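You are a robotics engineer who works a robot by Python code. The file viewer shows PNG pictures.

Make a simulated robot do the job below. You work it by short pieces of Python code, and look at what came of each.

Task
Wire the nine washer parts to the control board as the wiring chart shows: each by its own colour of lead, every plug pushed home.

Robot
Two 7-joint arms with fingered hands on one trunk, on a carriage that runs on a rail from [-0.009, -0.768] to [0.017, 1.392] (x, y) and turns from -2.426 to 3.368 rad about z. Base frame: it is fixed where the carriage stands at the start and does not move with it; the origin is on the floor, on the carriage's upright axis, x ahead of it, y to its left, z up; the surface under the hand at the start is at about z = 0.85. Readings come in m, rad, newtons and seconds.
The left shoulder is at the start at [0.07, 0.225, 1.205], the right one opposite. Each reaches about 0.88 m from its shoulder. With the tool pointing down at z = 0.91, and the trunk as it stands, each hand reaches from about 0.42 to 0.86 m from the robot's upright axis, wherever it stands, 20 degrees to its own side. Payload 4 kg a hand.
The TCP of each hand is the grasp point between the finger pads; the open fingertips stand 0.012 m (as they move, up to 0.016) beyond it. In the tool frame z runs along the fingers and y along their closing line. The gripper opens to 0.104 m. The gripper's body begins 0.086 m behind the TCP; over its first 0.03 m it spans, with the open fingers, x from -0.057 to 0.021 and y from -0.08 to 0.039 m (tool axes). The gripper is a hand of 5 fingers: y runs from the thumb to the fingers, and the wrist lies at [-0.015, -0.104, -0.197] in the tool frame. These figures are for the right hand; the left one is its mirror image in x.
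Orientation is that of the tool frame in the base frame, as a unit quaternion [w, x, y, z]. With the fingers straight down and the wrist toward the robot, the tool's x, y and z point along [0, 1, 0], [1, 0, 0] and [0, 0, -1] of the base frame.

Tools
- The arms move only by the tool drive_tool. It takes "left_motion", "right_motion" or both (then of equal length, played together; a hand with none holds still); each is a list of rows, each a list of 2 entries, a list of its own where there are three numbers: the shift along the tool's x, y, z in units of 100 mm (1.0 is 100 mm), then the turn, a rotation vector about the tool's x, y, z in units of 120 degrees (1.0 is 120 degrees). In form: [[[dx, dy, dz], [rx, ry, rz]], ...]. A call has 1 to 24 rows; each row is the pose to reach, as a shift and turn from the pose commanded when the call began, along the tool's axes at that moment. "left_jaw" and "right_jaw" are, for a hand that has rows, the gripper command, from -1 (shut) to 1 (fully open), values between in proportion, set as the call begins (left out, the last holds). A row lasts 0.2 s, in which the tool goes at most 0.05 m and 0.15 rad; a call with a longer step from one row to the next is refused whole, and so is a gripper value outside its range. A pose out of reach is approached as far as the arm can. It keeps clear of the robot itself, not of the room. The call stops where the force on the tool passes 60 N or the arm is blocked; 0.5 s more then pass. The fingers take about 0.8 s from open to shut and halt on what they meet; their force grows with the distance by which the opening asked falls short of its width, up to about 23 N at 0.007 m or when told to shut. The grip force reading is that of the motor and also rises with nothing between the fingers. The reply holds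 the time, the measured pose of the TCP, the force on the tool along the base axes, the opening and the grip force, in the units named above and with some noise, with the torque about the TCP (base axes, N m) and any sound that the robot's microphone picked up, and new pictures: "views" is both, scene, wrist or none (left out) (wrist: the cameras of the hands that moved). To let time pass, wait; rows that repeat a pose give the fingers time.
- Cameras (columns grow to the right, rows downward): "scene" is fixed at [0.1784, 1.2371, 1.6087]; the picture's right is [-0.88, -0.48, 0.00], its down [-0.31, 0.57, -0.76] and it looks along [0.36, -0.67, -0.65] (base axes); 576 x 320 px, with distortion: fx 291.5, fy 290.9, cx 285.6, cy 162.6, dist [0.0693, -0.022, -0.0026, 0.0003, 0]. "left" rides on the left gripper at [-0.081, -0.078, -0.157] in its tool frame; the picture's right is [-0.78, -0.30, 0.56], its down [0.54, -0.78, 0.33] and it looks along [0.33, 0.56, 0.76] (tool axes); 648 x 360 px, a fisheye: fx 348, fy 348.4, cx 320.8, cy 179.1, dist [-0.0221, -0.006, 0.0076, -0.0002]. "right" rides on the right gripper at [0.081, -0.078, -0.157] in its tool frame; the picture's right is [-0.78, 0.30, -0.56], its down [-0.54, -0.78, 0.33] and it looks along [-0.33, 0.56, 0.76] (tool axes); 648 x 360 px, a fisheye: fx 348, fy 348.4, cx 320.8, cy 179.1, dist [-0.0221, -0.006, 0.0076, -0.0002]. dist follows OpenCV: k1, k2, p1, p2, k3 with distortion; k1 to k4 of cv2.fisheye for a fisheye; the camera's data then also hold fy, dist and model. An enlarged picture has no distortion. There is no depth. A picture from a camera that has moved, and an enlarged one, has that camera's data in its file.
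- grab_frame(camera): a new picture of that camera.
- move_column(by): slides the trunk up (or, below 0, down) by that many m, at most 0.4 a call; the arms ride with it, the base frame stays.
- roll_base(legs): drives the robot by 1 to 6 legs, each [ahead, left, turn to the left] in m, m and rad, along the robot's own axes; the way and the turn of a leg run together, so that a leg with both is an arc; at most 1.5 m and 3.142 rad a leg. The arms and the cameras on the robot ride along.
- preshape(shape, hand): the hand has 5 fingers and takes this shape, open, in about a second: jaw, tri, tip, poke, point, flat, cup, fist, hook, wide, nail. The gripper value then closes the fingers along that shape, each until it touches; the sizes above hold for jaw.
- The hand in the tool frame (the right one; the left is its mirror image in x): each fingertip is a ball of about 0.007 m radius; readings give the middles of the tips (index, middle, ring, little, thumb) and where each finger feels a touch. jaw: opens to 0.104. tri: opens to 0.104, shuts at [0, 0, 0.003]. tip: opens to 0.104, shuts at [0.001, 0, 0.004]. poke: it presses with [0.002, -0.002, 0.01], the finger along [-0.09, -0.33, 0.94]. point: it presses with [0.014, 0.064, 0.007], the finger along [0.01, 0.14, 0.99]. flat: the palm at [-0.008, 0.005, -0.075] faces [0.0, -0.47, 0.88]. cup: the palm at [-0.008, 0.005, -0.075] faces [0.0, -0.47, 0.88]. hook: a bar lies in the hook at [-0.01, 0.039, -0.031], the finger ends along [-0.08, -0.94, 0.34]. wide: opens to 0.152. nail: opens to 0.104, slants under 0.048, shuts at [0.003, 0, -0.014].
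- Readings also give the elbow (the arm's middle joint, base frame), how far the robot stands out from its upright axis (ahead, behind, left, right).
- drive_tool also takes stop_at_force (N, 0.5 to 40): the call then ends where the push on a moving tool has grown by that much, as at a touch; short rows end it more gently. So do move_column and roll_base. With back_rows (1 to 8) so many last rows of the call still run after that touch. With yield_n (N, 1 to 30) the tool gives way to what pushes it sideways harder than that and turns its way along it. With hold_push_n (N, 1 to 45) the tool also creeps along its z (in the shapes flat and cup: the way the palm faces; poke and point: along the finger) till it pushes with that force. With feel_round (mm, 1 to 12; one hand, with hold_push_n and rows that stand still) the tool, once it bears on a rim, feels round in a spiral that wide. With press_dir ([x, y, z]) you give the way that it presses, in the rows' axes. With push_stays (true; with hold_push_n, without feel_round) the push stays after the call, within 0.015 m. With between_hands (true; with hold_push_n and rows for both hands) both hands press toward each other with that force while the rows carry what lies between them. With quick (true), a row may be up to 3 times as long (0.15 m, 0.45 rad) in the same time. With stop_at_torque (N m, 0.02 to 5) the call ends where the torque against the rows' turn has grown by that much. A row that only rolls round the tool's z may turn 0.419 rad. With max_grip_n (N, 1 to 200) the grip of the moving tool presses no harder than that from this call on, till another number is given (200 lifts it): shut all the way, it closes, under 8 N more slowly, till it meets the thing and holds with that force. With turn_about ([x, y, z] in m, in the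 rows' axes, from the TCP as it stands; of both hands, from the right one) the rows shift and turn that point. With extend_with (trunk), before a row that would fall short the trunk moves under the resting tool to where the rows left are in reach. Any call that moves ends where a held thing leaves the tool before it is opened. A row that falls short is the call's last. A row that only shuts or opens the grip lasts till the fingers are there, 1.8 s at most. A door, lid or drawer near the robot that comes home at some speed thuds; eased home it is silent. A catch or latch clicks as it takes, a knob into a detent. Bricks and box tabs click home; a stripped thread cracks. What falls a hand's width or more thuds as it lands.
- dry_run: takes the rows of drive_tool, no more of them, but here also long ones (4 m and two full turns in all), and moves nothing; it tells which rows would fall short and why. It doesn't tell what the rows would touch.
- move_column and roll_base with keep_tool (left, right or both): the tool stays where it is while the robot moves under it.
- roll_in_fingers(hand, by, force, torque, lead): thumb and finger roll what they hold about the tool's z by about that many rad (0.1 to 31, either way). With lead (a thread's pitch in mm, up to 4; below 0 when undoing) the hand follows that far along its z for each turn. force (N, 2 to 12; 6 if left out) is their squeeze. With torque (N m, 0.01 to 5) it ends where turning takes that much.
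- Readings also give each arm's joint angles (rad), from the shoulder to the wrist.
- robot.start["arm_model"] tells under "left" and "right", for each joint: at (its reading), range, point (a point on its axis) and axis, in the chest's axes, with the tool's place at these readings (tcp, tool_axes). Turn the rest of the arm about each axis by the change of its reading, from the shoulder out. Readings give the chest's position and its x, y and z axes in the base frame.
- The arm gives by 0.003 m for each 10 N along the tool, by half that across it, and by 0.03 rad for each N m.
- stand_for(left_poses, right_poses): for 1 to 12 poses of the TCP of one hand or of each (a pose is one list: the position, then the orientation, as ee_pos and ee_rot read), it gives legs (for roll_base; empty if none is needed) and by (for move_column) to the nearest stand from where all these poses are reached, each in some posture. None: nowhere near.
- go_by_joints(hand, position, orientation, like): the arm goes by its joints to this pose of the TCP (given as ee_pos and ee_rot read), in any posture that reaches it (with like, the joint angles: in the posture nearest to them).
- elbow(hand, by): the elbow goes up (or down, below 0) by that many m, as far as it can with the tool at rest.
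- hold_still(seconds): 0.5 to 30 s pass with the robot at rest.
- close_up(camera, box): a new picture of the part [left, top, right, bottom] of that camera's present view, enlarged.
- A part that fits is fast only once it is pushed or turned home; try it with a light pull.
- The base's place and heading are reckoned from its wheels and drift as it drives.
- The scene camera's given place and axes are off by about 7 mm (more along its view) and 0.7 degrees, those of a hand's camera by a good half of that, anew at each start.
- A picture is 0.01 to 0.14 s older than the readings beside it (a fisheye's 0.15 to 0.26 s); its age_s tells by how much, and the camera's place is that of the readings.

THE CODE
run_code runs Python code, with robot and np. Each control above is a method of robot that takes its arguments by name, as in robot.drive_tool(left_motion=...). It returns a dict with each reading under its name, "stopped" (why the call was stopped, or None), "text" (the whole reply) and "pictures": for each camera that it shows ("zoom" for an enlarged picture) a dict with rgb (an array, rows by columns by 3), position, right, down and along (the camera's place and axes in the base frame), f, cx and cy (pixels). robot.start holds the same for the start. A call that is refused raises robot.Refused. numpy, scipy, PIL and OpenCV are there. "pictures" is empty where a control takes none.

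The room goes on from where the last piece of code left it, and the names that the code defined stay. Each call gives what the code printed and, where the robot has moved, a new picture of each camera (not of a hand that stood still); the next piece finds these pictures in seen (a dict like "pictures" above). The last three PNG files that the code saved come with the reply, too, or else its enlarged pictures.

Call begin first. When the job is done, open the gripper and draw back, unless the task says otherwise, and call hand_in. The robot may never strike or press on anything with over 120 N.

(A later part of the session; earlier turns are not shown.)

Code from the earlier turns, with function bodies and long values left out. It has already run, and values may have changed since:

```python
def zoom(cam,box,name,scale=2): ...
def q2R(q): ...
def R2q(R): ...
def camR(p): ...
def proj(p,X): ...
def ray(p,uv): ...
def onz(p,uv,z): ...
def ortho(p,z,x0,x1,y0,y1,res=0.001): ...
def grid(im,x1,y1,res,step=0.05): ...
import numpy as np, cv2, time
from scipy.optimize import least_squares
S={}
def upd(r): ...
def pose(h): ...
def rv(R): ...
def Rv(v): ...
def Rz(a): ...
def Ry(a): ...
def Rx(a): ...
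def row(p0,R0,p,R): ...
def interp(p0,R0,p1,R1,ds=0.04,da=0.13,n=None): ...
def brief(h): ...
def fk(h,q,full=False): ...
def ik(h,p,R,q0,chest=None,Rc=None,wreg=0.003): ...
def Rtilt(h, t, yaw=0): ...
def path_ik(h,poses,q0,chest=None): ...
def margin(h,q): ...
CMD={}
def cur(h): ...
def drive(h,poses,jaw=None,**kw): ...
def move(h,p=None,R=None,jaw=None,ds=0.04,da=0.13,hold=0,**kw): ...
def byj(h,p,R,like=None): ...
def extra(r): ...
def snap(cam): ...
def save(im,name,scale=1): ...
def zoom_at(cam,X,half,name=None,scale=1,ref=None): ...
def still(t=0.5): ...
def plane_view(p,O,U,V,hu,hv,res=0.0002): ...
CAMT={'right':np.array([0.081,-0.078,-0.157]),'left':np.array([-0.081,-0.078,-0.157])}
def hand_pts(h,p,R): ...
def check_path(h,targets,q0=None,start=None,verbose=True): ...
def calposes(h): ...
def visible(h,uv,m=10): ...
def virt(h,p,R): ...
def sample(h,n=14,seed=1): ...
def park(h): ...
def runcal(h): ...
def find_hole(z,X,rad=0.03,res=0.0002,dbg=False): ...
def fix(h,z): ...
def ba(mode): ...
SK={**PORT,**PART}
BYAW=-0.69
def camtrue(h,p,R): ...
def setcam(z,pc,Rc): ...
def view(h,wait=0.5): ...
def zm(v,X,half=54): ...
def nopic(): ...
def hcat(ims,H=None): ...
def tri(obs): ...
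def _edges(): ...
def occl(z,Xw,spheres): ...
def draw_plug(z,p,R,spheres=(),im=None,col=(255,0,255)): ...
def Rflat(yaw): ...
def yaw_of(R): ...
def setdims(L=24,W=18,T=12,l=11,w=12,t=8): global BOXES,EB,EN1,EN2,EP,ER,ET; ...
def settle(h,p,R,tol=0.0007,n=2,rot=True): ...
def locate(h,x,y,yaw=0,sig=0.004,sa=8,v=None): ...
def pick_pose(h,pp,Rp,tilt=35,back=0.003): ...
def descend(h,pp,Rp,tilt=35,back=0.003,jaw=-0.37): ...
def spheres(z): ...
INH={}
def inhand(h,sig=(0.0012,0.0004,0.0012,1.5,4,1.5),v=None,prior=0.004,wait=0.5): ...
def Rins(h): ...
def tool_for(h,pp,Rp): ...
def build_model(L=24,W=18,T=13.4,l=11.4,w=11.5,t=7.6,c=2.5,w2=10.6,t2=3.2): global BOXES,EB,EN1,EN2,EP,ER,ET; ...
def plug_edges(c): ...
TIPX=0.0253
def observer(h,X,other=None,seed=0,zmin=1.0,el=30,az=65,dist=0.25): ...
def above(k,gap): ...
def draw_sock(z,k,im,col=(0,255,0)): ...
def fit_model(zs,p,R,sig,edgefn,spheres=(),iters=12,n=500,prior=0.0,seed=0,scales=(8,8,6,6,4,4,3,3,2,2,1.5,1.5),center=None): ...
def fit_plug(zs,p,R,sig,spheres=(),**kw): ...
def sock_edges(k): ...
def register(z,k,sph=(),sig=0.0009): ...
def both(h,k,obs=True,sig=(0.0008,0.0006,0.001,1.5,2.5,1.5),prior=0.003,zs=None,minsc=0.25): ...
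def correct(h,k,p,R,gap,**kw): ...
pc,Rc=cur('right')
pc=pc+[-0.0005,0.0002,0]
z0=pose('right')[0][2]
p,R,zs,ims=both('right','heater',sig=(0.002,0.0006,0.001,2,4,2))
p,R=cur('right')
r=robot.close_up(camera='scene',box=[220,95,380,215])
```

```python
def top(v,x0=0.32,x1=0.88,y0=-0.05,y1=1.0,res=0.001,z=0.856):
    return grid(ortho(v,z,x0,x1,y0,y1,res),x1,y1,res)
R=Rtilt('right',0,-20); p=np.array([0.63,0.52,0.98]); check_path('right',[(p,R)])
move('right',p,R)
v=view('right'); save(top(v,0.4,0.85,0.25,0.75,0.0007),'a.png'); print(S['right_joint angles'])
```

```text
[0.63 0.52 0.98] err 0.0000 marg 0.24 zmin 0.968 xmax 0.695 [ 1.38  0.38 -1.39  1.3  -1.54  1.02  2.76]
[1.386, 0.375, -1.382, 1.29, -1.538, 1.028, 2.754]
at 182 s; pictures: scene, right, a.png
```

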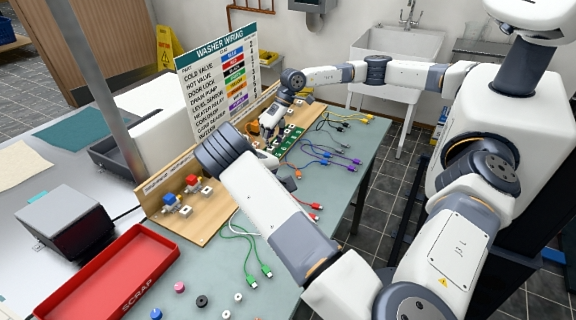

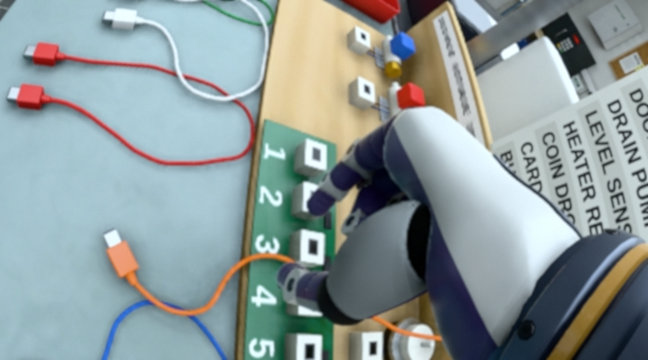

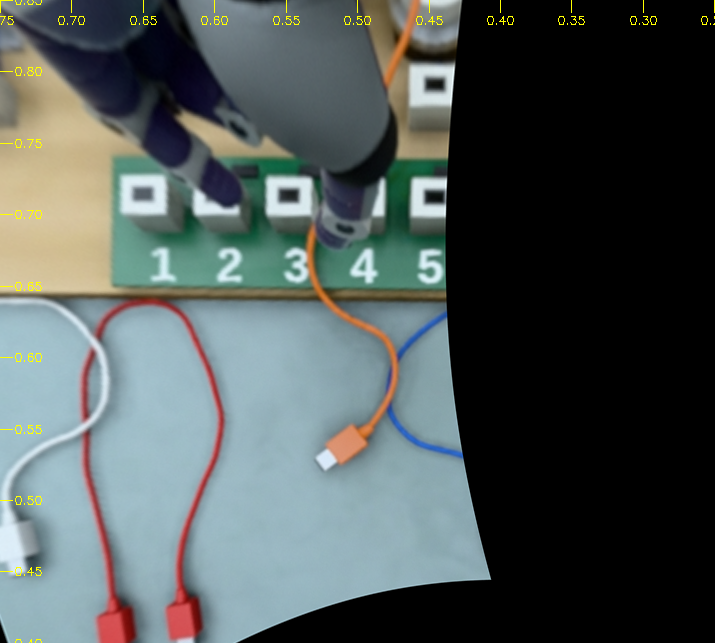

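```python
pp,Rp,sc,im=locate('right',0.538,0.507,-52,v=v,sig=0.002,sa=4)
def dry(h,poses):
    p0,R0=cur(h); r=robot.dry_run(**{h+'_motion':[row(p0,R0,p,R) for p,R in poses]}); print('DRY:',r['text'][:600]); return r
p,R=pick_pose('right',pp,Rp); pi,Ri=tool_for('right',above(9,0.01),Rins('right'))
seq=[(p+[0,0,0.06],R),(p,R),(p+[0,0,0.1],R),(pi+[-0.02,0,0.1],Ri),(pi,Ri)]
check_path('right',seq); dry('right',seq)
save(im,'a.png',0.7)
```

```text
plug [0.5398 0.5067 0.8557] yaw -53.8 score 0.60 px [123. 260.] [ True]
[0.5432 0.5031 0.9196] err 0.0000 marg 0.03 zmin 0.910 xmax 0.626 [ 1.68  0.56 -2.18  1.62 -0.62  0.27  2.97]
[0.5432 0.5031 0.8596] err 0.0000 marg 0.13 zmin 0.850 xmax 0.626 [ 1.51  0.54 -2.12  1.53 -0.64  0.25  2.87]
[0.5432 0.5031 0.9596] err 0.0000 marg 0.03 zmin 0.950 xmax 0.626 [ 1.81  0.56 -2.23  1.67 -0.54  0.29  2.97]
[0.6639 0.2678 1.028 ] err 0.0000 marg 0.80 zmin 1.020 xmax 0.674 [ 1.45  1.13 -1.65  1.72 -0.95  0.28  1.22]
[0.6839 0.2678 0.928 ] err 0.0000 marg 1.00 zmin 0.920 xmax 0.694 [ 1.06  1.   -1.38  1.51 -0.79  0.29  0.85]
DRY: every row is in reach
right fingertips at the last pose, as now bent (base frame): [[0.685, 0.291, 0.926], [0.648, 0.26, 0.959], [0.65, 0.256, 0.977], [0.65, 0.254, 0.99], [0.687, 0.245, 0.924]]
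at 182 s; pictures: scene, a.png
```

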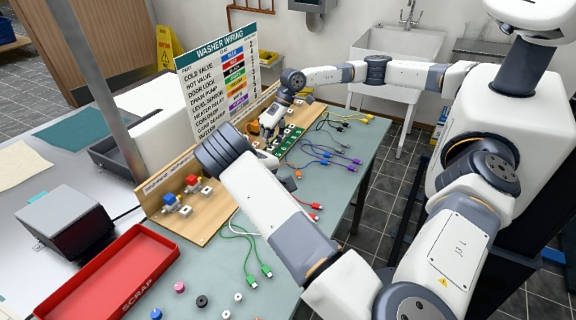

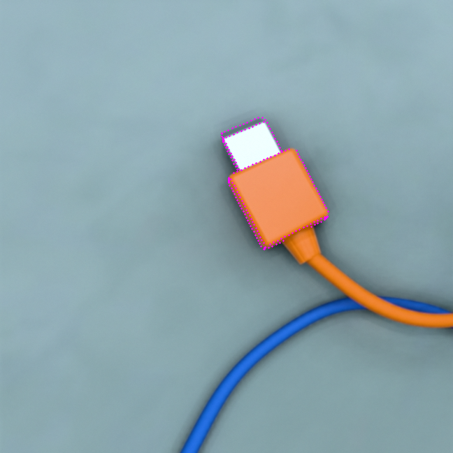

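```python
lib17=r'''
def grab(h,pp,Rp,tilt=38,back=0.003,jaw=-0.37,lift=0.04):
    p,R=pick_pose(h,pp,Rp,tilt,back)
    move(h,p+[0,0,0.06],R,jaw=jaw); move(h,p+[0,0,0.02],R,ds=0.02,stop_at_force=6)
    v=view(h); z=zm(v,pp,60); sp=spheres(v)
    p2,R2,sc=fit_plug([z],pp,Rp,[0.001,0.001,0,0,0,1.5],sp,n=250)
    print('re-seen',((p2-pp)*1000).round(1),'yaw %.1f'%yaw_of(R2),'score %.2f'%sc)
    if sc>0.3: pp,Rp=p2,R2
    p,R=pick_pose(h,pp,Rp,tilt,back); pc,Rc=cur(h); pt,Rt=v['tp']
    Rn=R@Rt.T@Rc; pn=pc+(p-pt)
    move(h,pn+[0,0,0.012],Rn,ds=0.01)
    r=move(h,pn,Rn,ds=0.004,stop_at_force=4,hold=1)
    v=view(h); pt,Rt=v['tp']; print('at pick, off',((pt-p)*1000).round(1),S.get(h+'_mean force'),S.get(h+'_touch') if 'touch' in extra(r) else '')
    im0=draw_plug(zm(v,pp,60),pp,Rp,spheres(v))
    if pt[2]-p[2]>0.005: print('TOO HIGH'); return False,[im0]
    INH[h]=(Rt.T@(pp-pt),Rt.T@Rp)
    r=move(h,jaw=-1,hold=4)
    r=move(h,cur(h)[0]+[0,0,lift],ds=0.01); print(brief(h),extra(r))
    if not 0.013<S[h+'_gripper_width']<0.019: print('BAD WIDTH'); return False,[im0]
    a,B=INH[h]; d=a-CAMT[h]; INH[h]=(a-d/np.linalg.norm(d)*0.0015,B)
    _,im1=inhand(h,sig=(0.001,0.0006,0.001,2,3,2))
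    return True,[im0,im1]
'''
exec(lib17)
ok,ims=grab('right',pp,Rp); print(S['right_joint angles']); save(hcat(ims,450),'a.png')
```

```text
re-seen [ 0.2 -0.2  0. ] yaw -52.8 score 0.60
at pick, off [ 1.3 -0.1  2.5] [0.22, -0.94, 2.55] [None, None, None, None, [-0.0054, -0.0256, 0.0111]]
right p=[0.5447 0.5018 0.9023] F=[-0.7 -0.4  0.1] w=0.0129 gf=10.4 right_touch: [[-0.0002, 0.0088, 0.0038], -, -, -, [0.0008, -0.0079, 0.003]]
BAD WIDTH
[1.595, 0.559, -2.14, 1.552, -0.464, 0.319, 2.779]
at 192 s; pictures: scene, right, a.png
```

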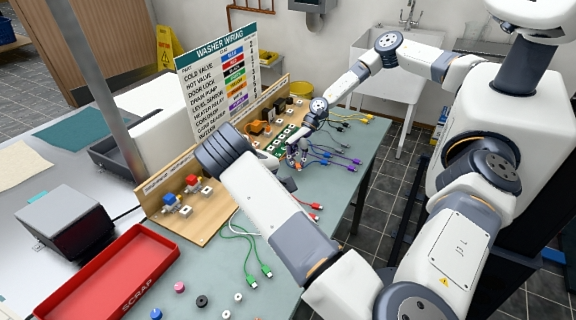

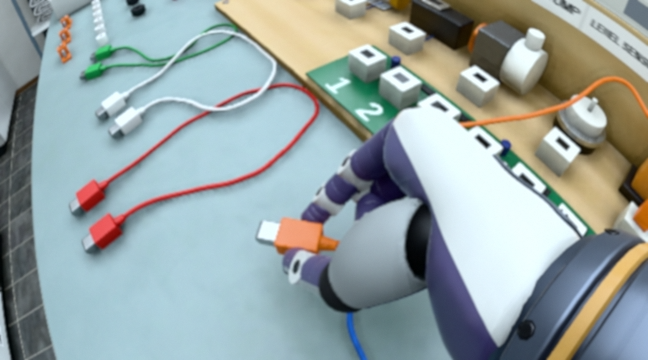

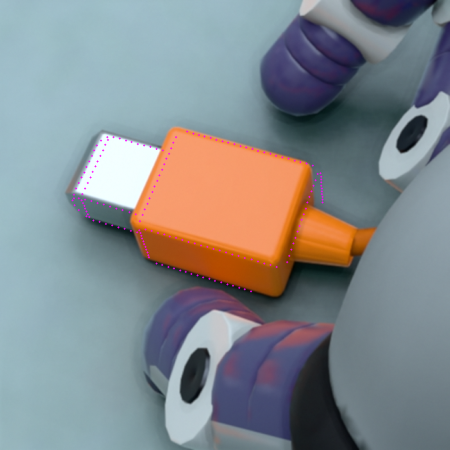

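```python
lib17=lib17.replace('0.013<','0.011<'); exec(lib17)
_,im=inhand('right',sig=(0.0015,0.0008,0.0015,2,4,2))
move('right',cur('right')[0]+[0,0,0.1],ds=0.025)
p,R=tool_for('right',np.array([0.66,0.25,1.10]),Rins('right'))
r=move('right',p,R,ds=0.025,da=0.1); print(brief('right'),S['right_joint angles'])
move('left',[0.52,0.72,1.13],Rx(-25)@Rtilt('left',25,-20))
save(im,'a.png',0.6)
```

```text
right in hand [1.1611 0.7059 9.1476] X [ 0.772 -0.086  0.629] angle 50.8 change mm [ 0.7 -2.3 -0.1] deg [1.1 1.1 4.9] score 0.60
right p=[0.6539 0.2482 1.1049] F=[ 0.   0.  -0.3] w=0.0133 gf=9.9 [1.904, 1.14, -1.97, 1.717, -0.871, 0.438, 1.443]
at 200 s; pictures: scene, right, left, a.png
```

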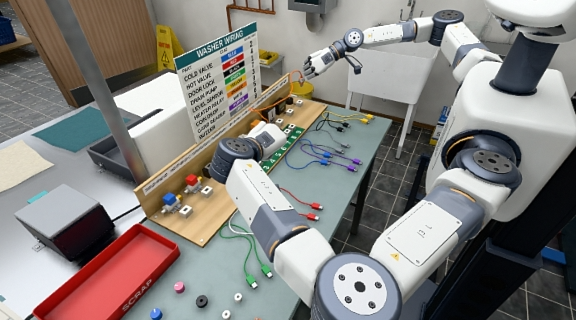

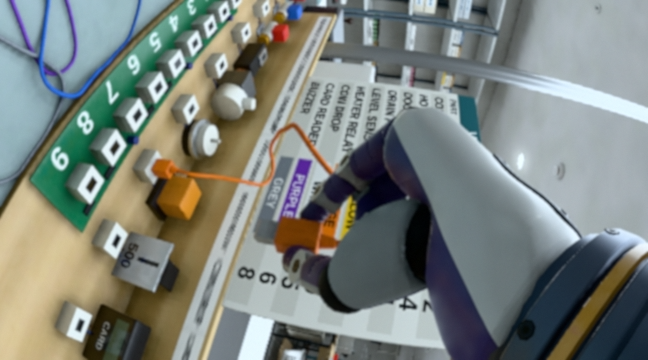

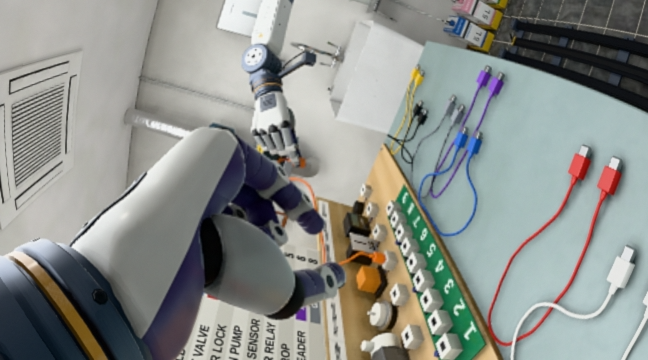

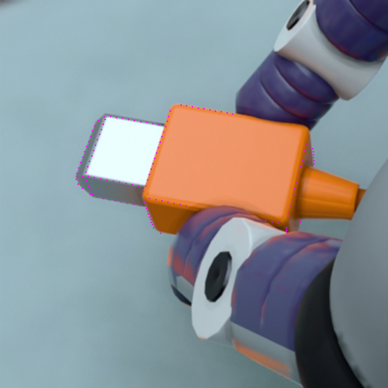

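```python
lib18=r'''
def other(h): return 'left' if h=='right' else 'right'
def approach(h,k,obs=True,gap=0.012,**okw):
    _,im=inhand(h,sig=(0.001,0.0006,0.001,2,4,3))
    p,R=tool_for(h,above(k,gap),Rins(h))
    move(h,p+[0,0,0.05],R,ds=0.025,da=0.1); r=move(h,p,R,ds=0.01,stop_at_force=4); print(brief(h),S[h+'_joint angles'])
    if obs:
        o=other(h); po,Ro=observer(o,SK[k]+[0,0,0.015],(p,R),**okw)
        move(o,po,Ro)
    return im
def align(h,k,obs=True,gap=0.003,n=4):
    for i in range(n):
        p,R,zs,ims=both(h,k,obs,sig=(0.001,0.0008,0.001,2,3,3) if i==0 else (0.0006,0.0006,0.0008,1.5,2,2))
        e=p+R[:,0]*TIPX-SK[k]; w=np.degrees(rv(R@Rins(h).T))
        if abs(e[0])<0.001 and abs(e[1])<0.0007 and e[2]<gap+0.002 and np.abs(w).max()<2.2: return True,e,ims
        r=correct(h,k,p,R,gap,stop_at_force=4)
    return False,e,ims
'''
exec(lib18)
approach('right',9)
ok,e,ims=align('right',9); print(ok); save(hcat(ims,560),'a.png')
```

```text
right in hand [2.1804 1.4397 9.1311] X [ 0.794 -0.119  0.597] angle 53.1 change mm [ 0.7 -0.8  0.7] deg [-0.2 -2.2  1.9] score 0.49
right p=[0.6835 0.2672 0.9338] F=[0.1 0.  0.3] w=0.0126 gf=9.8 [1.211, 1.0, -1.567, 1.506, -0.623, 0.274, 0.864]
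OFF by [-0.0018  0.0054 -0.0026] [-0.0021 -0.0034 -0.    ]
  view 0 socket off [ 0. -0. -0.] score 0.61
  view 1 socket off [-0.3 -0.4  0.4] score 0.71
right a [1.4 0.7 8.4] angle 52.6 tip-socket mm [-0.4  0.5 12.4] rot err [ 0.4 -0.6  0.8] score 0.58
  view 0 socket off [ 0.1 -0.1  0.2] score 0.58
  view 1 socket off [-0.4 -0.4  0.3] score 0.56
right a [2.  0.9 8.4] angle 53.7 tip-socket mm [-0.2  1.6  2.8] rot err [ 3.4  1.1 -1.3] score 0.50
  view 0 socket off [ 0.5 -0.5  0.7] score 0.51
  view 1 socket off [-0.2 -0.3  0.2] score 0.60
right a [2.1 0.6 7.6] angle 53.2 tip-socket mm [ 0.1 -1.4  2.6] rot err [-1.  -0.1 -1. ] score 0.49
  view 0 socket off [-0.1  0.5  0.4] score 0.54
  view 1 socket off [-0.2 -0.2  0.2] score 0.60
right a [2.  0.7 7.8] angle 53.2 tip-socket mm [-1.6  0.7  2.8] rot err [-0.2 -0.4 -0.9] score 0.50
False
at 215 s; pictures: scene, right, left, a.png
```

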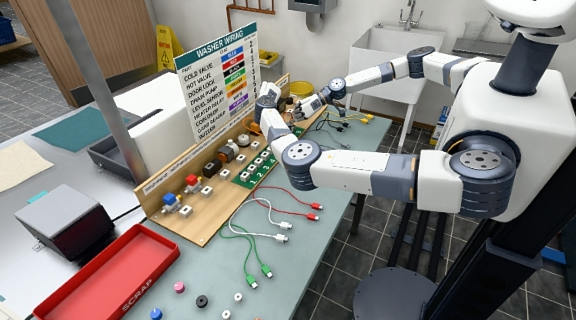

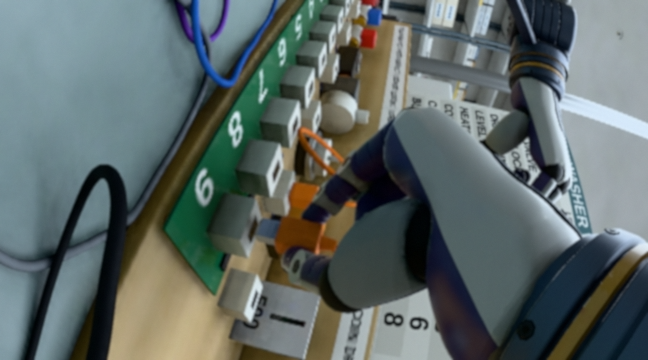

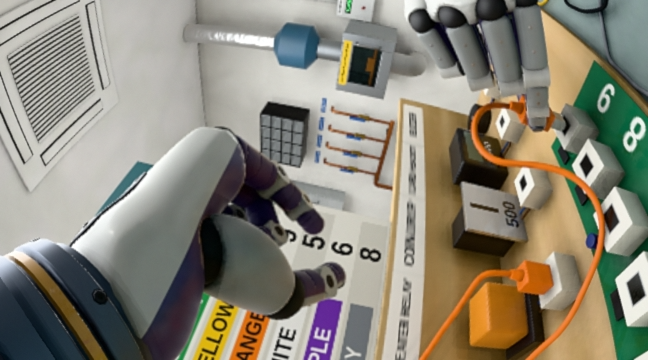

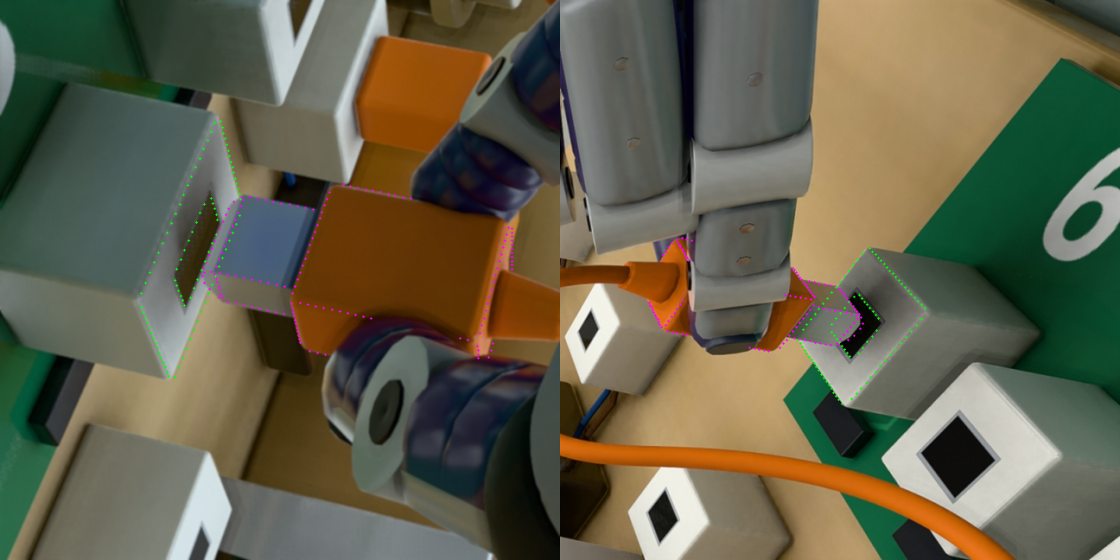

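```python
lib19=r'''
def align(h,k,obs=True,gap=0.003,n=5):
    for i in range(n):
        p,R,zs,ims=both(h,k,obs,sig=(0.001,0.0008,0.001,2,3,3) if i==0 else (0.0006,0.0006,0.0008,1.5,2,2))
        tip=p+R[:,0]*TIPX; e=tip-SK[k]; w=rv(R@Rins(h).T); wm=np.degrees(np.abs(w).max())
        if abs(e[0])<0.0013 and abs(e[1])<0.0008 and e[2]<gap+0.0025 and wm<3.0: return True,e,ims
        if i==n-1: break
        pc,Rc=cur(h); a,B=INH[h]; ptool=p-R@B.T@a
        dR=Rv(-w*0.75) if wm>2.0 else np.eye(3)
        g=1.0 if i==0 else 0.7
        d=np.array([-e[0]*g,-e[1]*g,gap-e[2] if abs(gap-e[2])>0.001 else 0])
        move(h,pc+d+(dR@(ptool-tip)-(ptool-tip)),dR@Rc,ds=0.005,da=0.05,stop_at_force=4)
    return False,e,ims
def rawto(h,p,R,n=3,**kw):
    p0,R0=cur(h); r=upd(robot.drive_tool(**{h+'_motion':[row(p0,R0,p,R)]*n},**kw))
    if r['stopped']: print('STOPPED',r['stopped']); CMD.pop(h,None)
    else: CMD[h]=(p,R)
    return r
def heard(r): return ' '.join(l for l in r['text'].split('\n') if 'heard' in l)
def push(h,k,e,fmax=17):
    pc,Rc=cur(h); pc=pc-np.array([e[0],e[1],0])*0.5; z0=pose(h)[0][2]-e[2]; snap_=False; log=[]
    for d in(0.0,0.003,0.006,0.009,0.012,0.015,0.018,0.021,0.023,0.025,0.027,0.029):
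        r=rawto(h,pc-[0,0,e[2]+d],Rc,stop_at_force=12); F=np.array(S.get(h+'_mean force',S[h+'_wrist_force'])); dep=z0-pose(h)[0][2]
        log.append('%.0f:%.1fmm %s %s'%(d*1000,dep*1000,F.round(1),heard(r)))
        if snap_: break
        if 'snap' in heard(r): snap_=True; continue
        if r['stopped'] or F[2]>fmax or (d<=0.006 and F[2]>4.6): break
    print('; '.join(log)); return snap_,(pc,Rc,z0,e[2])
def unload(h):
    pc,Rc=cur(h)
    for i in range(5):
        F=np.array(S.get(h+'_mean force',S[h+'_wrist_force']))
        if F[2]<2: break
        pc=pc+[0,0,min(0.006,F[2]*0.0007)]; rawto(h,pc,Rc)
def release(h,jaw=-0.45):
    unload(h); rawto(h,*cur(h),n=4,**{h+'_jaw':jaw}); CMD.pop(h,None)
    p,R=cur(h); r=move(h,p+[-0.028,0,0.022],ds=0.008,stop_at_force=5); print('released',brief(h),heard(r)); return r
'''
exec(lib19)
ok,e,ims=align('right',9); print(ok)
if ok:
    sn,st=push('right',9,e)
    v=view('right'); ims=[ims[0],zm(v,SK[9]+[0,0,0.008],54)['rgb']]
save(hcat(ims,500),'a.png')
```

```text
view 0 socket off [-0.3  0.5 -0. ] score 0.57
  view 1 socket off [-0.1 -0.2  0.2] score 0.62
right a [1.9 0.6 8.2] angle 53.5 tip-socket mm [-0.1  0.1  2.7] rot err [0.7 0.2 0.2] score 0.50
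True
0:0.8mm [ 0.1 -0.5  0.4] ; 3:3.3mm [-0.  -0.6 -0.2] ; 6:4.9mm [-0.6  0.3  2.3] ; 9:6.6mm [-0.6  0.9  4.9] ; 12:8.1mm [-0.4  0.7  4.7] ; 15:9.6mm [-0.8  0.1  6.1] ; 18:10.9mm [-0.9 -0.   9.1] ; 21:15.9mm [-0.8 -0.2  9.2] heard: snap; 23:16.2mm [-0.9 -0.9 11. ]
at 224 s; pictures: scene, right, a.png
```

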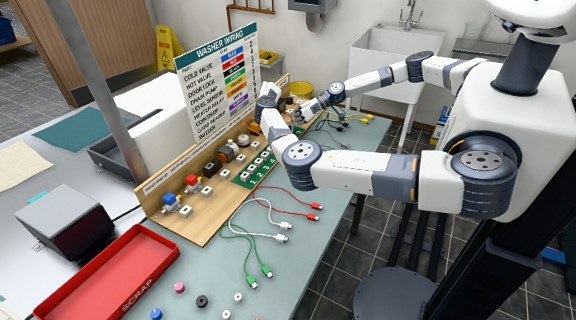

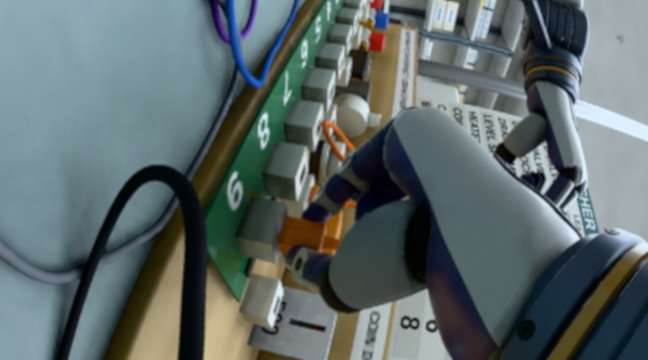

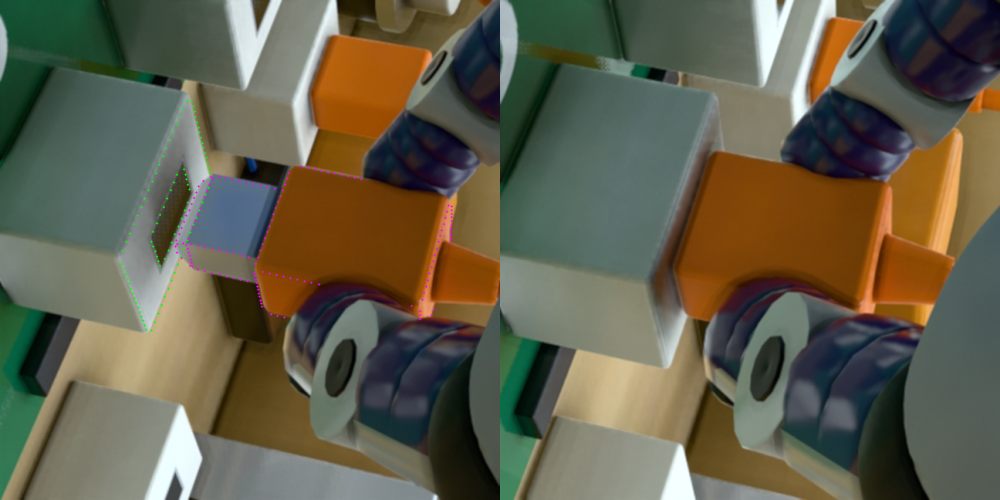

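```python
release('right')
move('left',[0.55,0.66,1.13],Rtilt('left',30,-20))
p,R=cur('right'); move('right',p+[-0.05,0,0.1])
move('right',[0.56,0.3,1.1],Rtilt('right',25,-10))
park('left')
v=view('right'); save(top(v,0.5,0.92,0.05,0.9,0.0008,z=0.89),'a.png')
r=robot.close_up(camera='scene',box=[200,95,340,200]); save(r['pictures']['zoom']['rgb'],'b.png',1.5)
```

```text
released right p=[0.657  0.2696 0.9317] F=[ 0.5 -0.9  0.4] w=0.0292 gf=0.1
at 236 s; pictures: scene, right, left, a.png, b.png
```

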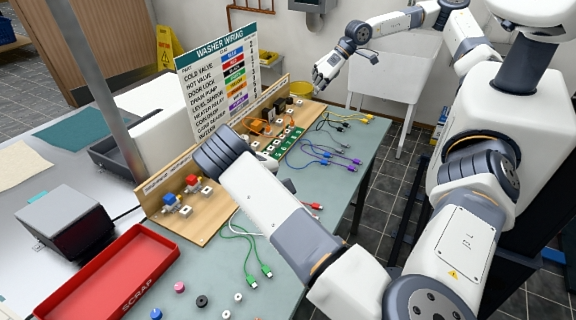

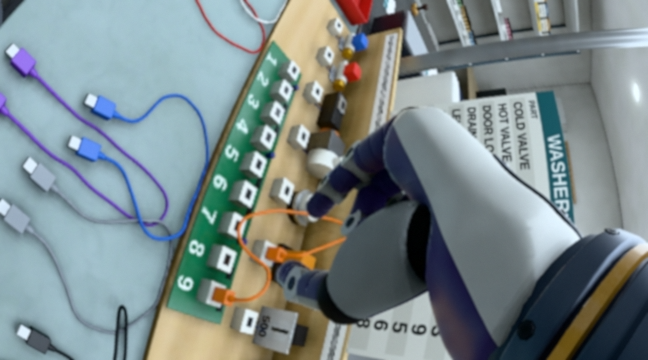

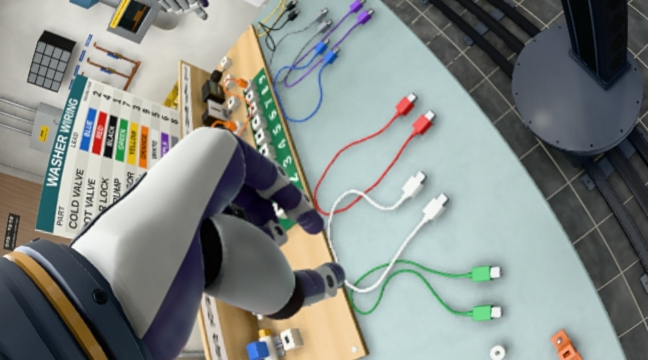

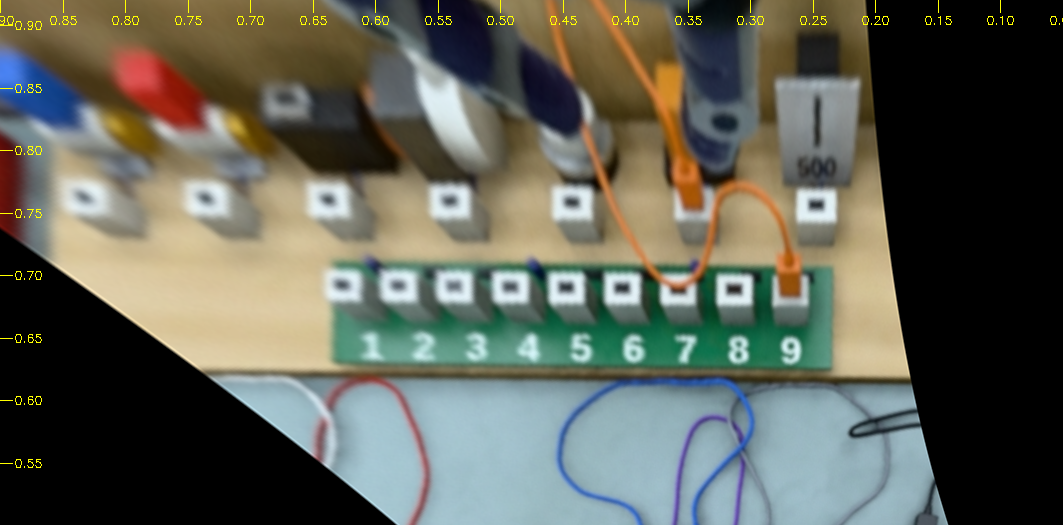

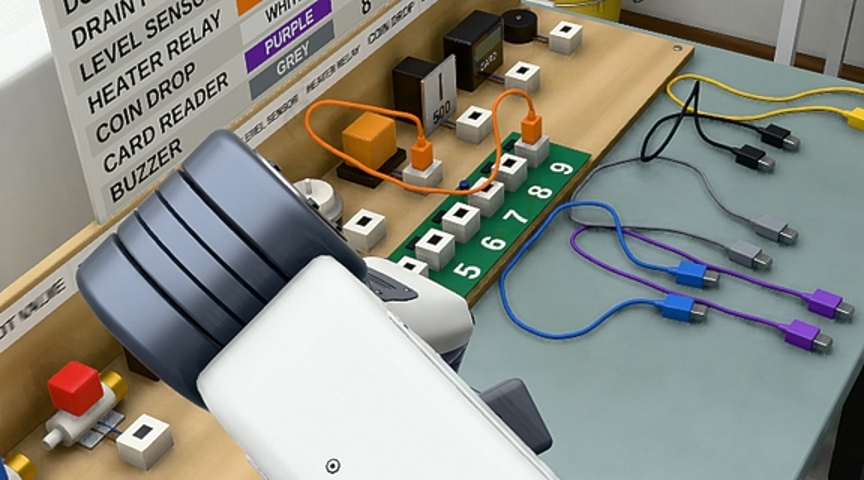

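```python
lib20=r'''
SK0={k:v.copy() for k,v in SK.items()}; BYAW0=BYAW
def yb(): return S['robot x, y, heading'][1]
def roll_to(y):
    x0,y0,th=S['robot x, y, heading']; dy=y-y0; d=Rz(-np.degrees(th))@np.array([0.012*dy,dy,0])
    r=upd(robot.roll_base(legs=[[float(d[0]),float(d[1]),float(-th)]])); CMD.clear(); print('base',S['robot x, y, heading'],r['stopped'],heard(r)); return r
def reloc(views,keys=None,rad=0.022):
    global BYAW
    A=[];B=[]
    for v in views:
        c=[k for k in (keys or SK) if k not in DONE and visible(v['h'],proj(v,SK[k]),12)[0]]
        c=[k for k in c if (v['position'][2]-SK[k][2])/np.linalg.norm(v['position']-SK[k])>0.4]
        c.sort(key=lambda k:np.linalg.norm(v['position']-SK[k]))
        for k in c[:6]:
            f=find_hole(zm(v,SK[k]),SK[k],rad=rad)
            if f is not None: A.append(SK0[k][:2]); B.append(f[0][:2])
    A,B=np.array(A),np.array(B)
    if len(A)<2: print('too few sockets',len(A)); return False
    c=A.mean(0)
    def f(x): return np.r_[((A-c)@Rz(x[2])[:2,:2].T+c+x[:2]-B).ravel()*1000,x[2]*4]
    s=least_squares(f,[0,0,0],loss='soft_l1',f_scale=0.5); x=s.x
    for k in SK: SK[k][:2]=Rz(x[2])[:2,:2]@(SK0[k][:2]-c)+c+x[:2]
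    BYAW=BYAW0+x[2]; print('reloc n=%d shift mm'%len(A),(x[:2]*1000).round(1),'yaw %.2f'%x[2],'max resid %.1f'%np.abs(s.fun[:-1]).max()); return True
'''
exec(lib20); DONE={'heater',9}
park('right'); roll_to(0.97)
p,R=np.array([0.53,0.90,0.99]),Rtilt('right',0,-5); check_path('right',[(p,R)]); move('right',p,R)
v=view('right'); save(top(v,0.33,0.72,0.68,1.15,0.0006),'a.png')
```

```text
base [0.0154, 0.9698, -0.004] None 
[0.53 0.9  0.99] err 0.0000 marg 0.48 zmin 0.978 xmax 0.590 [ 1.87  0.63 -2.09  1.73 -0.91  0.68  2.37]
at 244 s; pictures: scene, right, left, a.png
```

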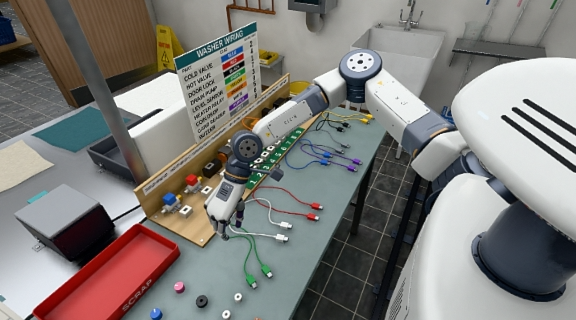

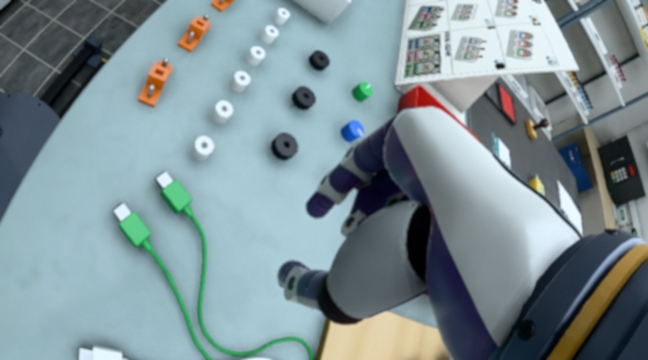

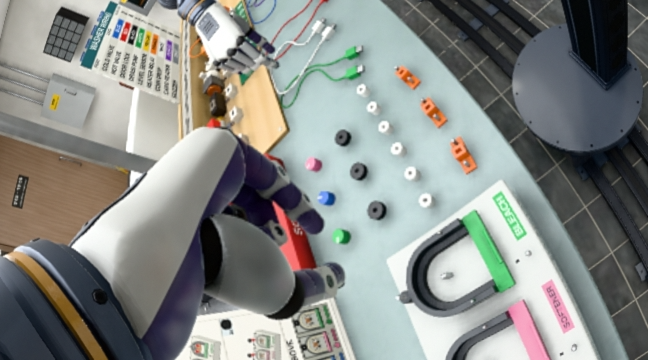

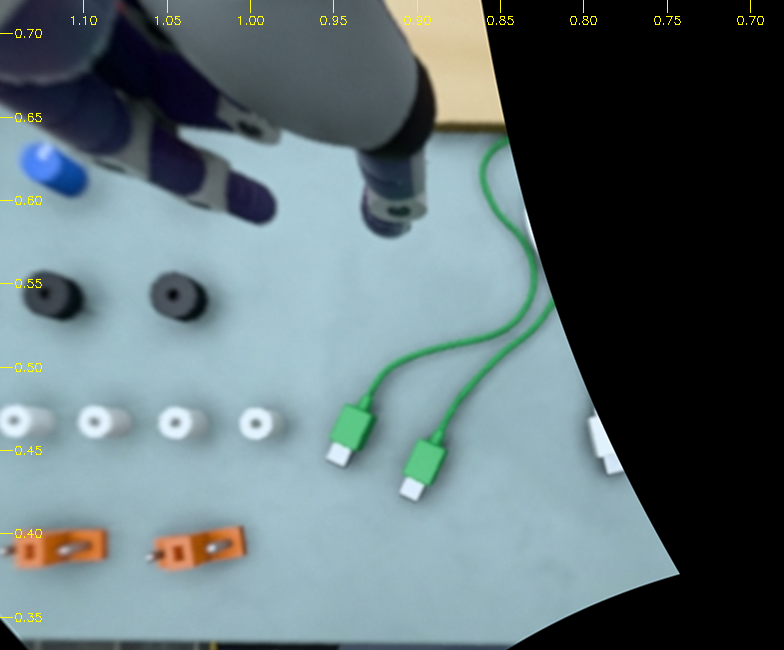

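```python
pA,RA,_,imA=locate('right',0.443,0.894,-22,v=v,sig=0.002,sa=4)
pB,RB,_,imB=locate('right',0.464,0.938,-22,v=v,sig=0.002,sa=4)
p,R=pick_pose('right',pA,RA,36); check_path('right',[(p+[0,0,0.06],R),(p,R)])
p,R=pick_pose('left',pB,RB,36); check_path('left',[(p+[0,0,0.06],R),(p,R)])
ok,ims=grab('right',pA,RA,tilt=36,jaw=-0.4); print(ok,S['right_joint angles'])
if ok: move('right',[0.44,0.80,0.92],ds=0.02)
save(hcat([imA,imB]+ims,400),'a.png')
```

```text
plug [0.444  0.8948 0.8557] yaw -26.9 score 0.41 px [135. 230.] [ True]
plug [0.4647 0.9378 0.8557] yaw -25.5 score 0.51 px [177. 197.] [ True]
[0.4487 0.8931 0.9196] err 0.0000 marg 0.48 zmin 0.910 xmax 0.551 [ 1.61  0.76 -2.09  1.73 -0.59  0.68  2.52]
[0.4487 0.8931 0.8596] err 0.0000 marg 0.50 zmin 0.850 xmax 0.551 [ 1.46  0.72 -2.07  1.63 -0.58  0.65  2.41]
[0.4689 0.9352 0.9196] err 0.0000 marg 0.44 zmin 0.910 xmax 0.629 [ 1.52  0.04 -2.04  0.93 -0.48  1.48  1.98]
[0.4689 0.9352 0.8596] err 0.0000 marg 0.38 zmin 0.850 xmax 0.629 [ 1.39 -0.02 -2.08  0.79 -0.51  1.48  1.9 ]
re-seen [ 0.5 -0.1  0. ] yaw -25.1 score 0.58
STOPPED: stopped in row 5 (right hand): the force on the tool changed by as much as was asked; the commanded pose now lies on the row's line, as far along as the tool got
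at pick, off [ 2.  -0.7  3.1] [-0.17, 0.36, 1.07] [None, None, None, None, [-0.005, -0.0249, 0.0111]]
right p=[0.4515 0.8922 0.9019] F=[ 0.1 -0.4  0.3] w=0.0118 gf=10.1 right_touch: [[0.0005, 0.0072, 0.0042], -, -, -, [0.0008, -0.0119, 0.004]]
right in hand [ 1.6105 -0.9955  9.6394] X [ 0.809 -0.024  0.587] angle 54.0 change mm [ 0.3 -0.5 -1.2] deg [ 1.  -0.4  1.3] score 0.59
True [1.552, 0.738, -2.065, 1.669, -0.574, 0.717, 2.457]
at 257 s; pictures: scene, right, a.png
```

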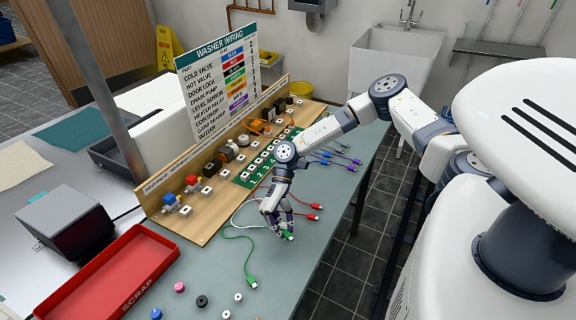

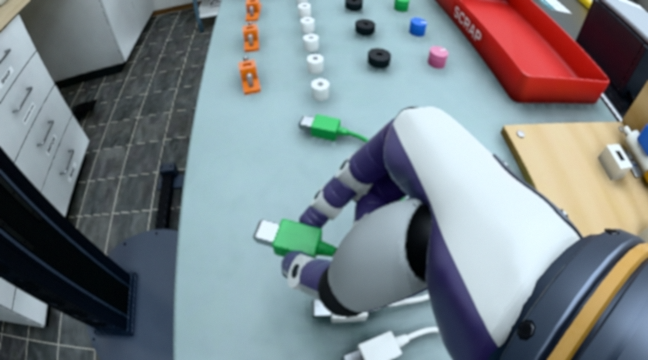

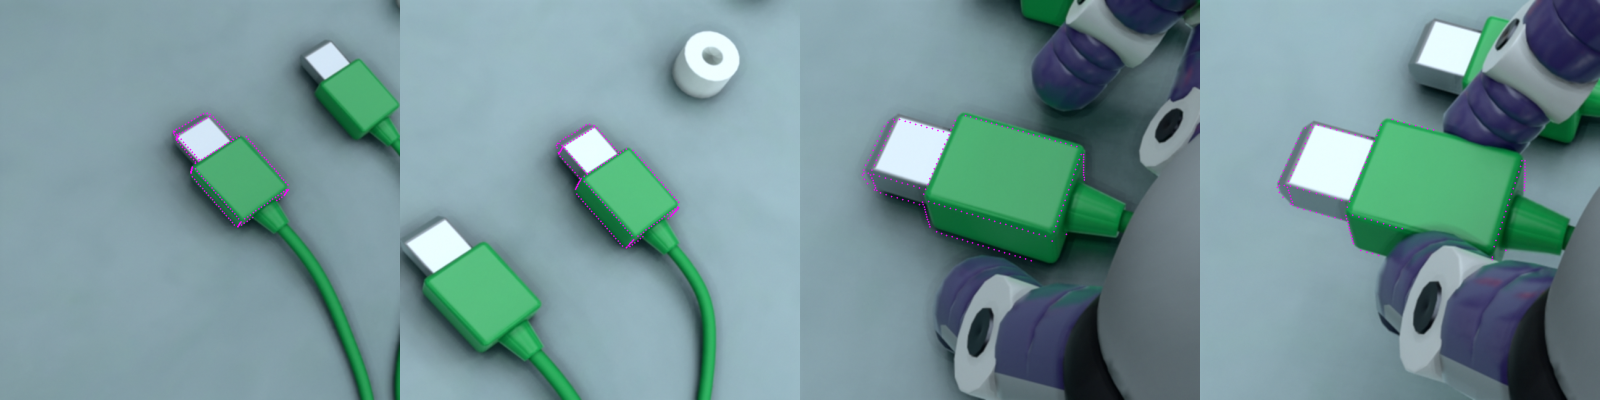

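```python
lib17=lib17.replace("    v=view(h); pt,Rt=v['tp']; print('at pick, off'","    if r['stopped']: move(h,cur(h)[0]-[0,0,0.0015],ds=0.002,hold=1)\n    v=view(h); pt,Rt=v['tp']; print('at pick, off'").replace('0.011<','0.009<'); exec(lib17)
p,R=pick_pose('left',pB,RB,36); move('left',p+[0,0.02,0.13],R,jaw=-0.4); move('left',p+[0,0,0.05],R)
pB,RB,sc,imB=locate('left',pB[0],pB[1],yaw_of(RB),sig=0.003,sa=5)
print(S['left_gripper_width']); save(imB,'a.png',0.6)
```

```text
plug [0.4652 0.9378 0.8557] yaw -27.0 score 0.34 px [327. 276.] [False]
0.0294
at 262 s; pictures: scene, left, a.png
```

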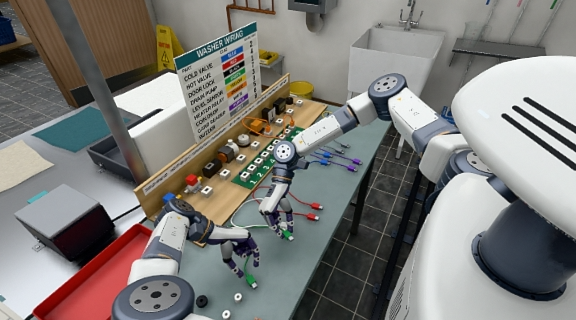

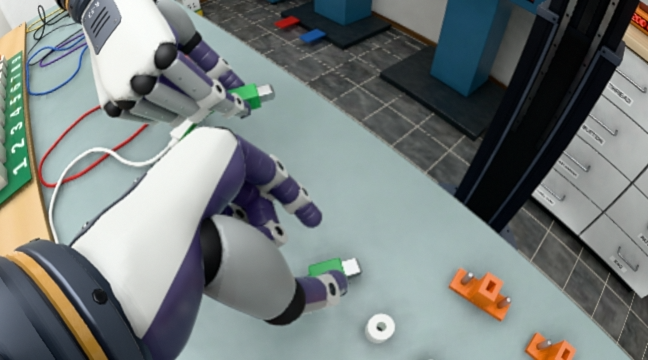

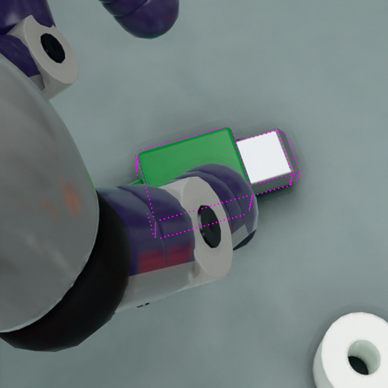

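```python
lib21=r'''
def move2(pl,Rl,pr,Rr,ds=0.025,da=0.1,**kw):
    (a,A),(b,B)=cur('left'),cur('right'); pl=np.array(pl,float); pr=np.array(pr,float)
    Rl=A if Rl is None else Rl; Rr=B if Rr is None else Rr
    n=max(len(interp(a,A,pl,Rl,ds,da)),len(interp(b,B,pr,Rr,ds,da))); L=interp(a,A,pl,Rl,n=n); Rt=interp(b,B,pr,Rr,n=n)
    for i in range(0,n,24):
        (a,A),(b,B)=cur('left'),cur('right')
        r=upd(robot.drive_tool(left_motion=[row(a,A,*x) for x in L[i:i+24]],right_motion=[row(b,B,*x) for x in Rt[i:i+24]],**kw))
        if r['stopped']: print('STOPPED',r['stopped']); CMD.clear(); return r
        for h,x in(('left',L[i:i+24][-1]),('right',Rt[i:i+24][-1])):
            CMD[h]=x; pm,Rm=pose(h)
            if np.linalg.norm(pm-x[0])>0.008 or np.linalg.norm(rv(Rm.T@x[1]))>0.04: print(h,'OFF by',pm-x[0],rv(Rm.T@x[1])); CMD.pop(h)
    print(brief('left'),np.round(S['left_joint angles'],2)); print(brief('right'),np.round(S['right_joint angles'],2),heard(r)); return r
'''
exec(lib21)
ok,ims=grab('left',pB,RB,tilt=36,jaw=-0.42); print(ok,S['left_joint angles'])
if ok:
    move2([0.46,0.99,0.95],None,[0.43,0.85,0.95],None,ds=0.015)
    move2([0.50,1.01,1.06],None,[0.48,0.86,1.06],None,ds=0.02)
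save(hcat(ims,400),'a.png')
```

```text
re-seen [-0.1 -1.1  0. ] yaw -26.6 score 0.51
STOPPED: stopped in row 5 (left hand): the force on the tool changed by as much as was asked; the commanded pose now lies on the row's line, as far along as the tool got
at pick, off [ 0.9 -0.7  2.9] [0.67, 0.08, 3.21] [None, None, None, None, [0.0057, -0.0256, 0.0109]]
left p=[0.4707 0.9347 0.9011] F=[ 0.1 -0.3 -0.2] w=0.0141 gf=10.6 left_touch: [[0.0002, 0.0094, 0.004], -, -, -, [-0.0005, -0.0088, 0.0035]] | right_touch: [[0.0019, 0.0079, 0.0046], -, -, -, [0.0023, -0.0106, 0.0032]]
left in hand [-1.7798 -0.3444  8.8276] X [-0.803 -0.04   0.595] angle 53.5 change mm [ 0.9  1.  -0.7] deg [-2.   0.5 -2.5] score 0.53
True [1.452, 0.012, -1.991, 0.86, -0.56, 1.522, 1.967]
left p=[0.4601 0.9901 0.9489] F=[-0.3 -1.1 -0.2] w=0.0140 gf=10.4 [ 1.56  0.23 -1.95  1.15 -0.58  1.51  2.04]
right p=[0.4256 0.8474 0.9473] F=[-0.1  0.9 -0.3] w=0.0125 gf=10.4 [ 1.67  0.92 -2.08  1.82 -0.61  0.79  2.51] 
left p=[0.5001 1.0122 1.0591] F=[-0.3 -0.5 -0.4] w=0.0147 gf=10.6 [ 1.7   0.22 -1.88  1.01 -0.5   1.75  2.07]
right p=[0.4756 0.8602 1.0572] F=[-0.5 -0.2 -0.6] w=0.0125 gf=10.7 [ 1.85  0.84 -1.99  1.69 -0.53  0.99  2.65]
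at 276 s; pictures: scene, right, left, a.png
```

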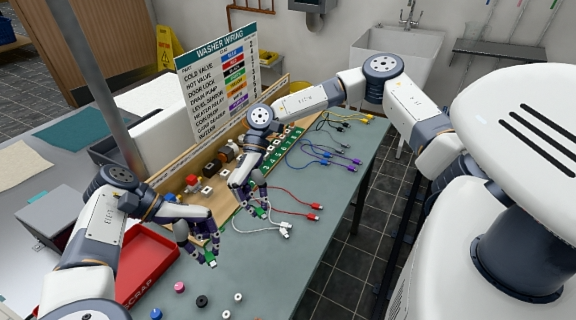

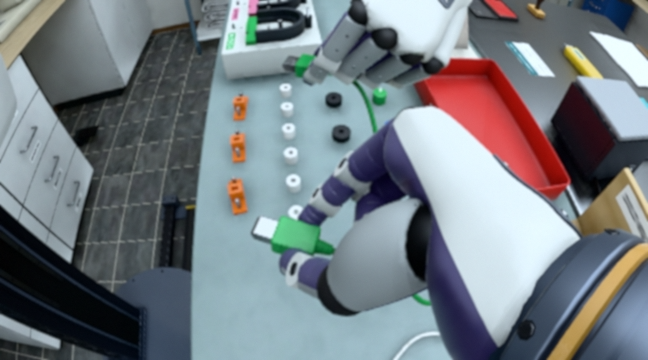

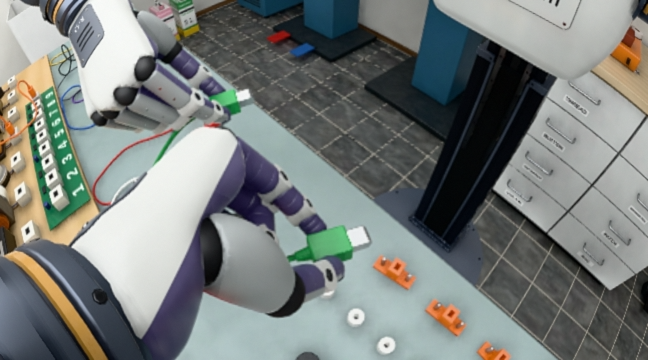

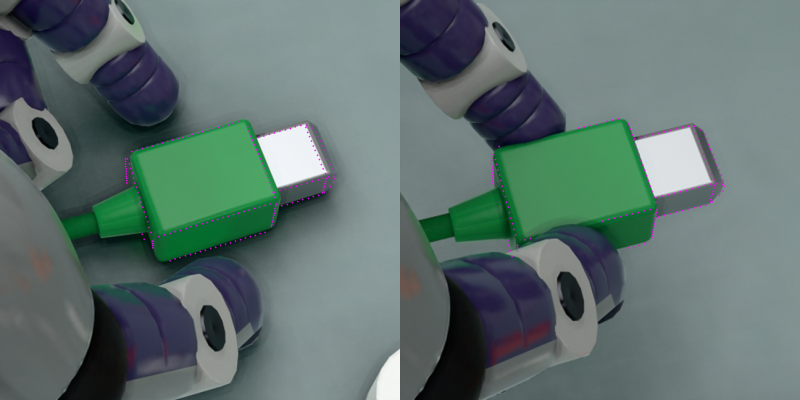

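```python
def carry_poses(x=0.64,z=1.13,half=0.13,yc=None):
    yc=yb() if yc is None else yc
    return (*tool_for('left',np.array([x,yc+half,z]),Rins('left')),*tool_for('right',np.array([x,yc-half,z]),Rins('right')))
a=carry_poses(); check_path('left',[a[:2]]); check_path('right',[a[2:]])
move2(*a)
r=robot.close_up(camera='scene',box=[150,100,330,290]); save(r['pictures']['zoom']['rgb'],'a.png',1.5)
```

```text
[0.634  1.0978 1.1367] err 0.0000 marg 0.59 zmin 1.130 xmax 0.644 [ 1.92  0.96 -1.87  1.93 -1.67  0.41  2.34]
[0.6331 0.8384 1.137 ] err 0.0000 marg 0.47 zmin 1.130 xmax 0.643 [ 2.04  0.91 -2.02  1.95 -1.81  0.35  2.53]
left p=[0.6348 1.0978 1.1358] F=[ 0.5 -0.7  0.2] w=0.0146 gf=10.4 [ 2.03  0.93 -2.03  1.93 -1.66  0.32  2.37]
right p=[0.6283 0.8375 1.1346] F=[ 0.4  0.4 -1.5] w=0.0126 gf=10.3 [ 2.08  0.91 -2.09  1.97 -1.88  0.32  2.62]
at 280 s; pictures: scene, right, left, a.png
```

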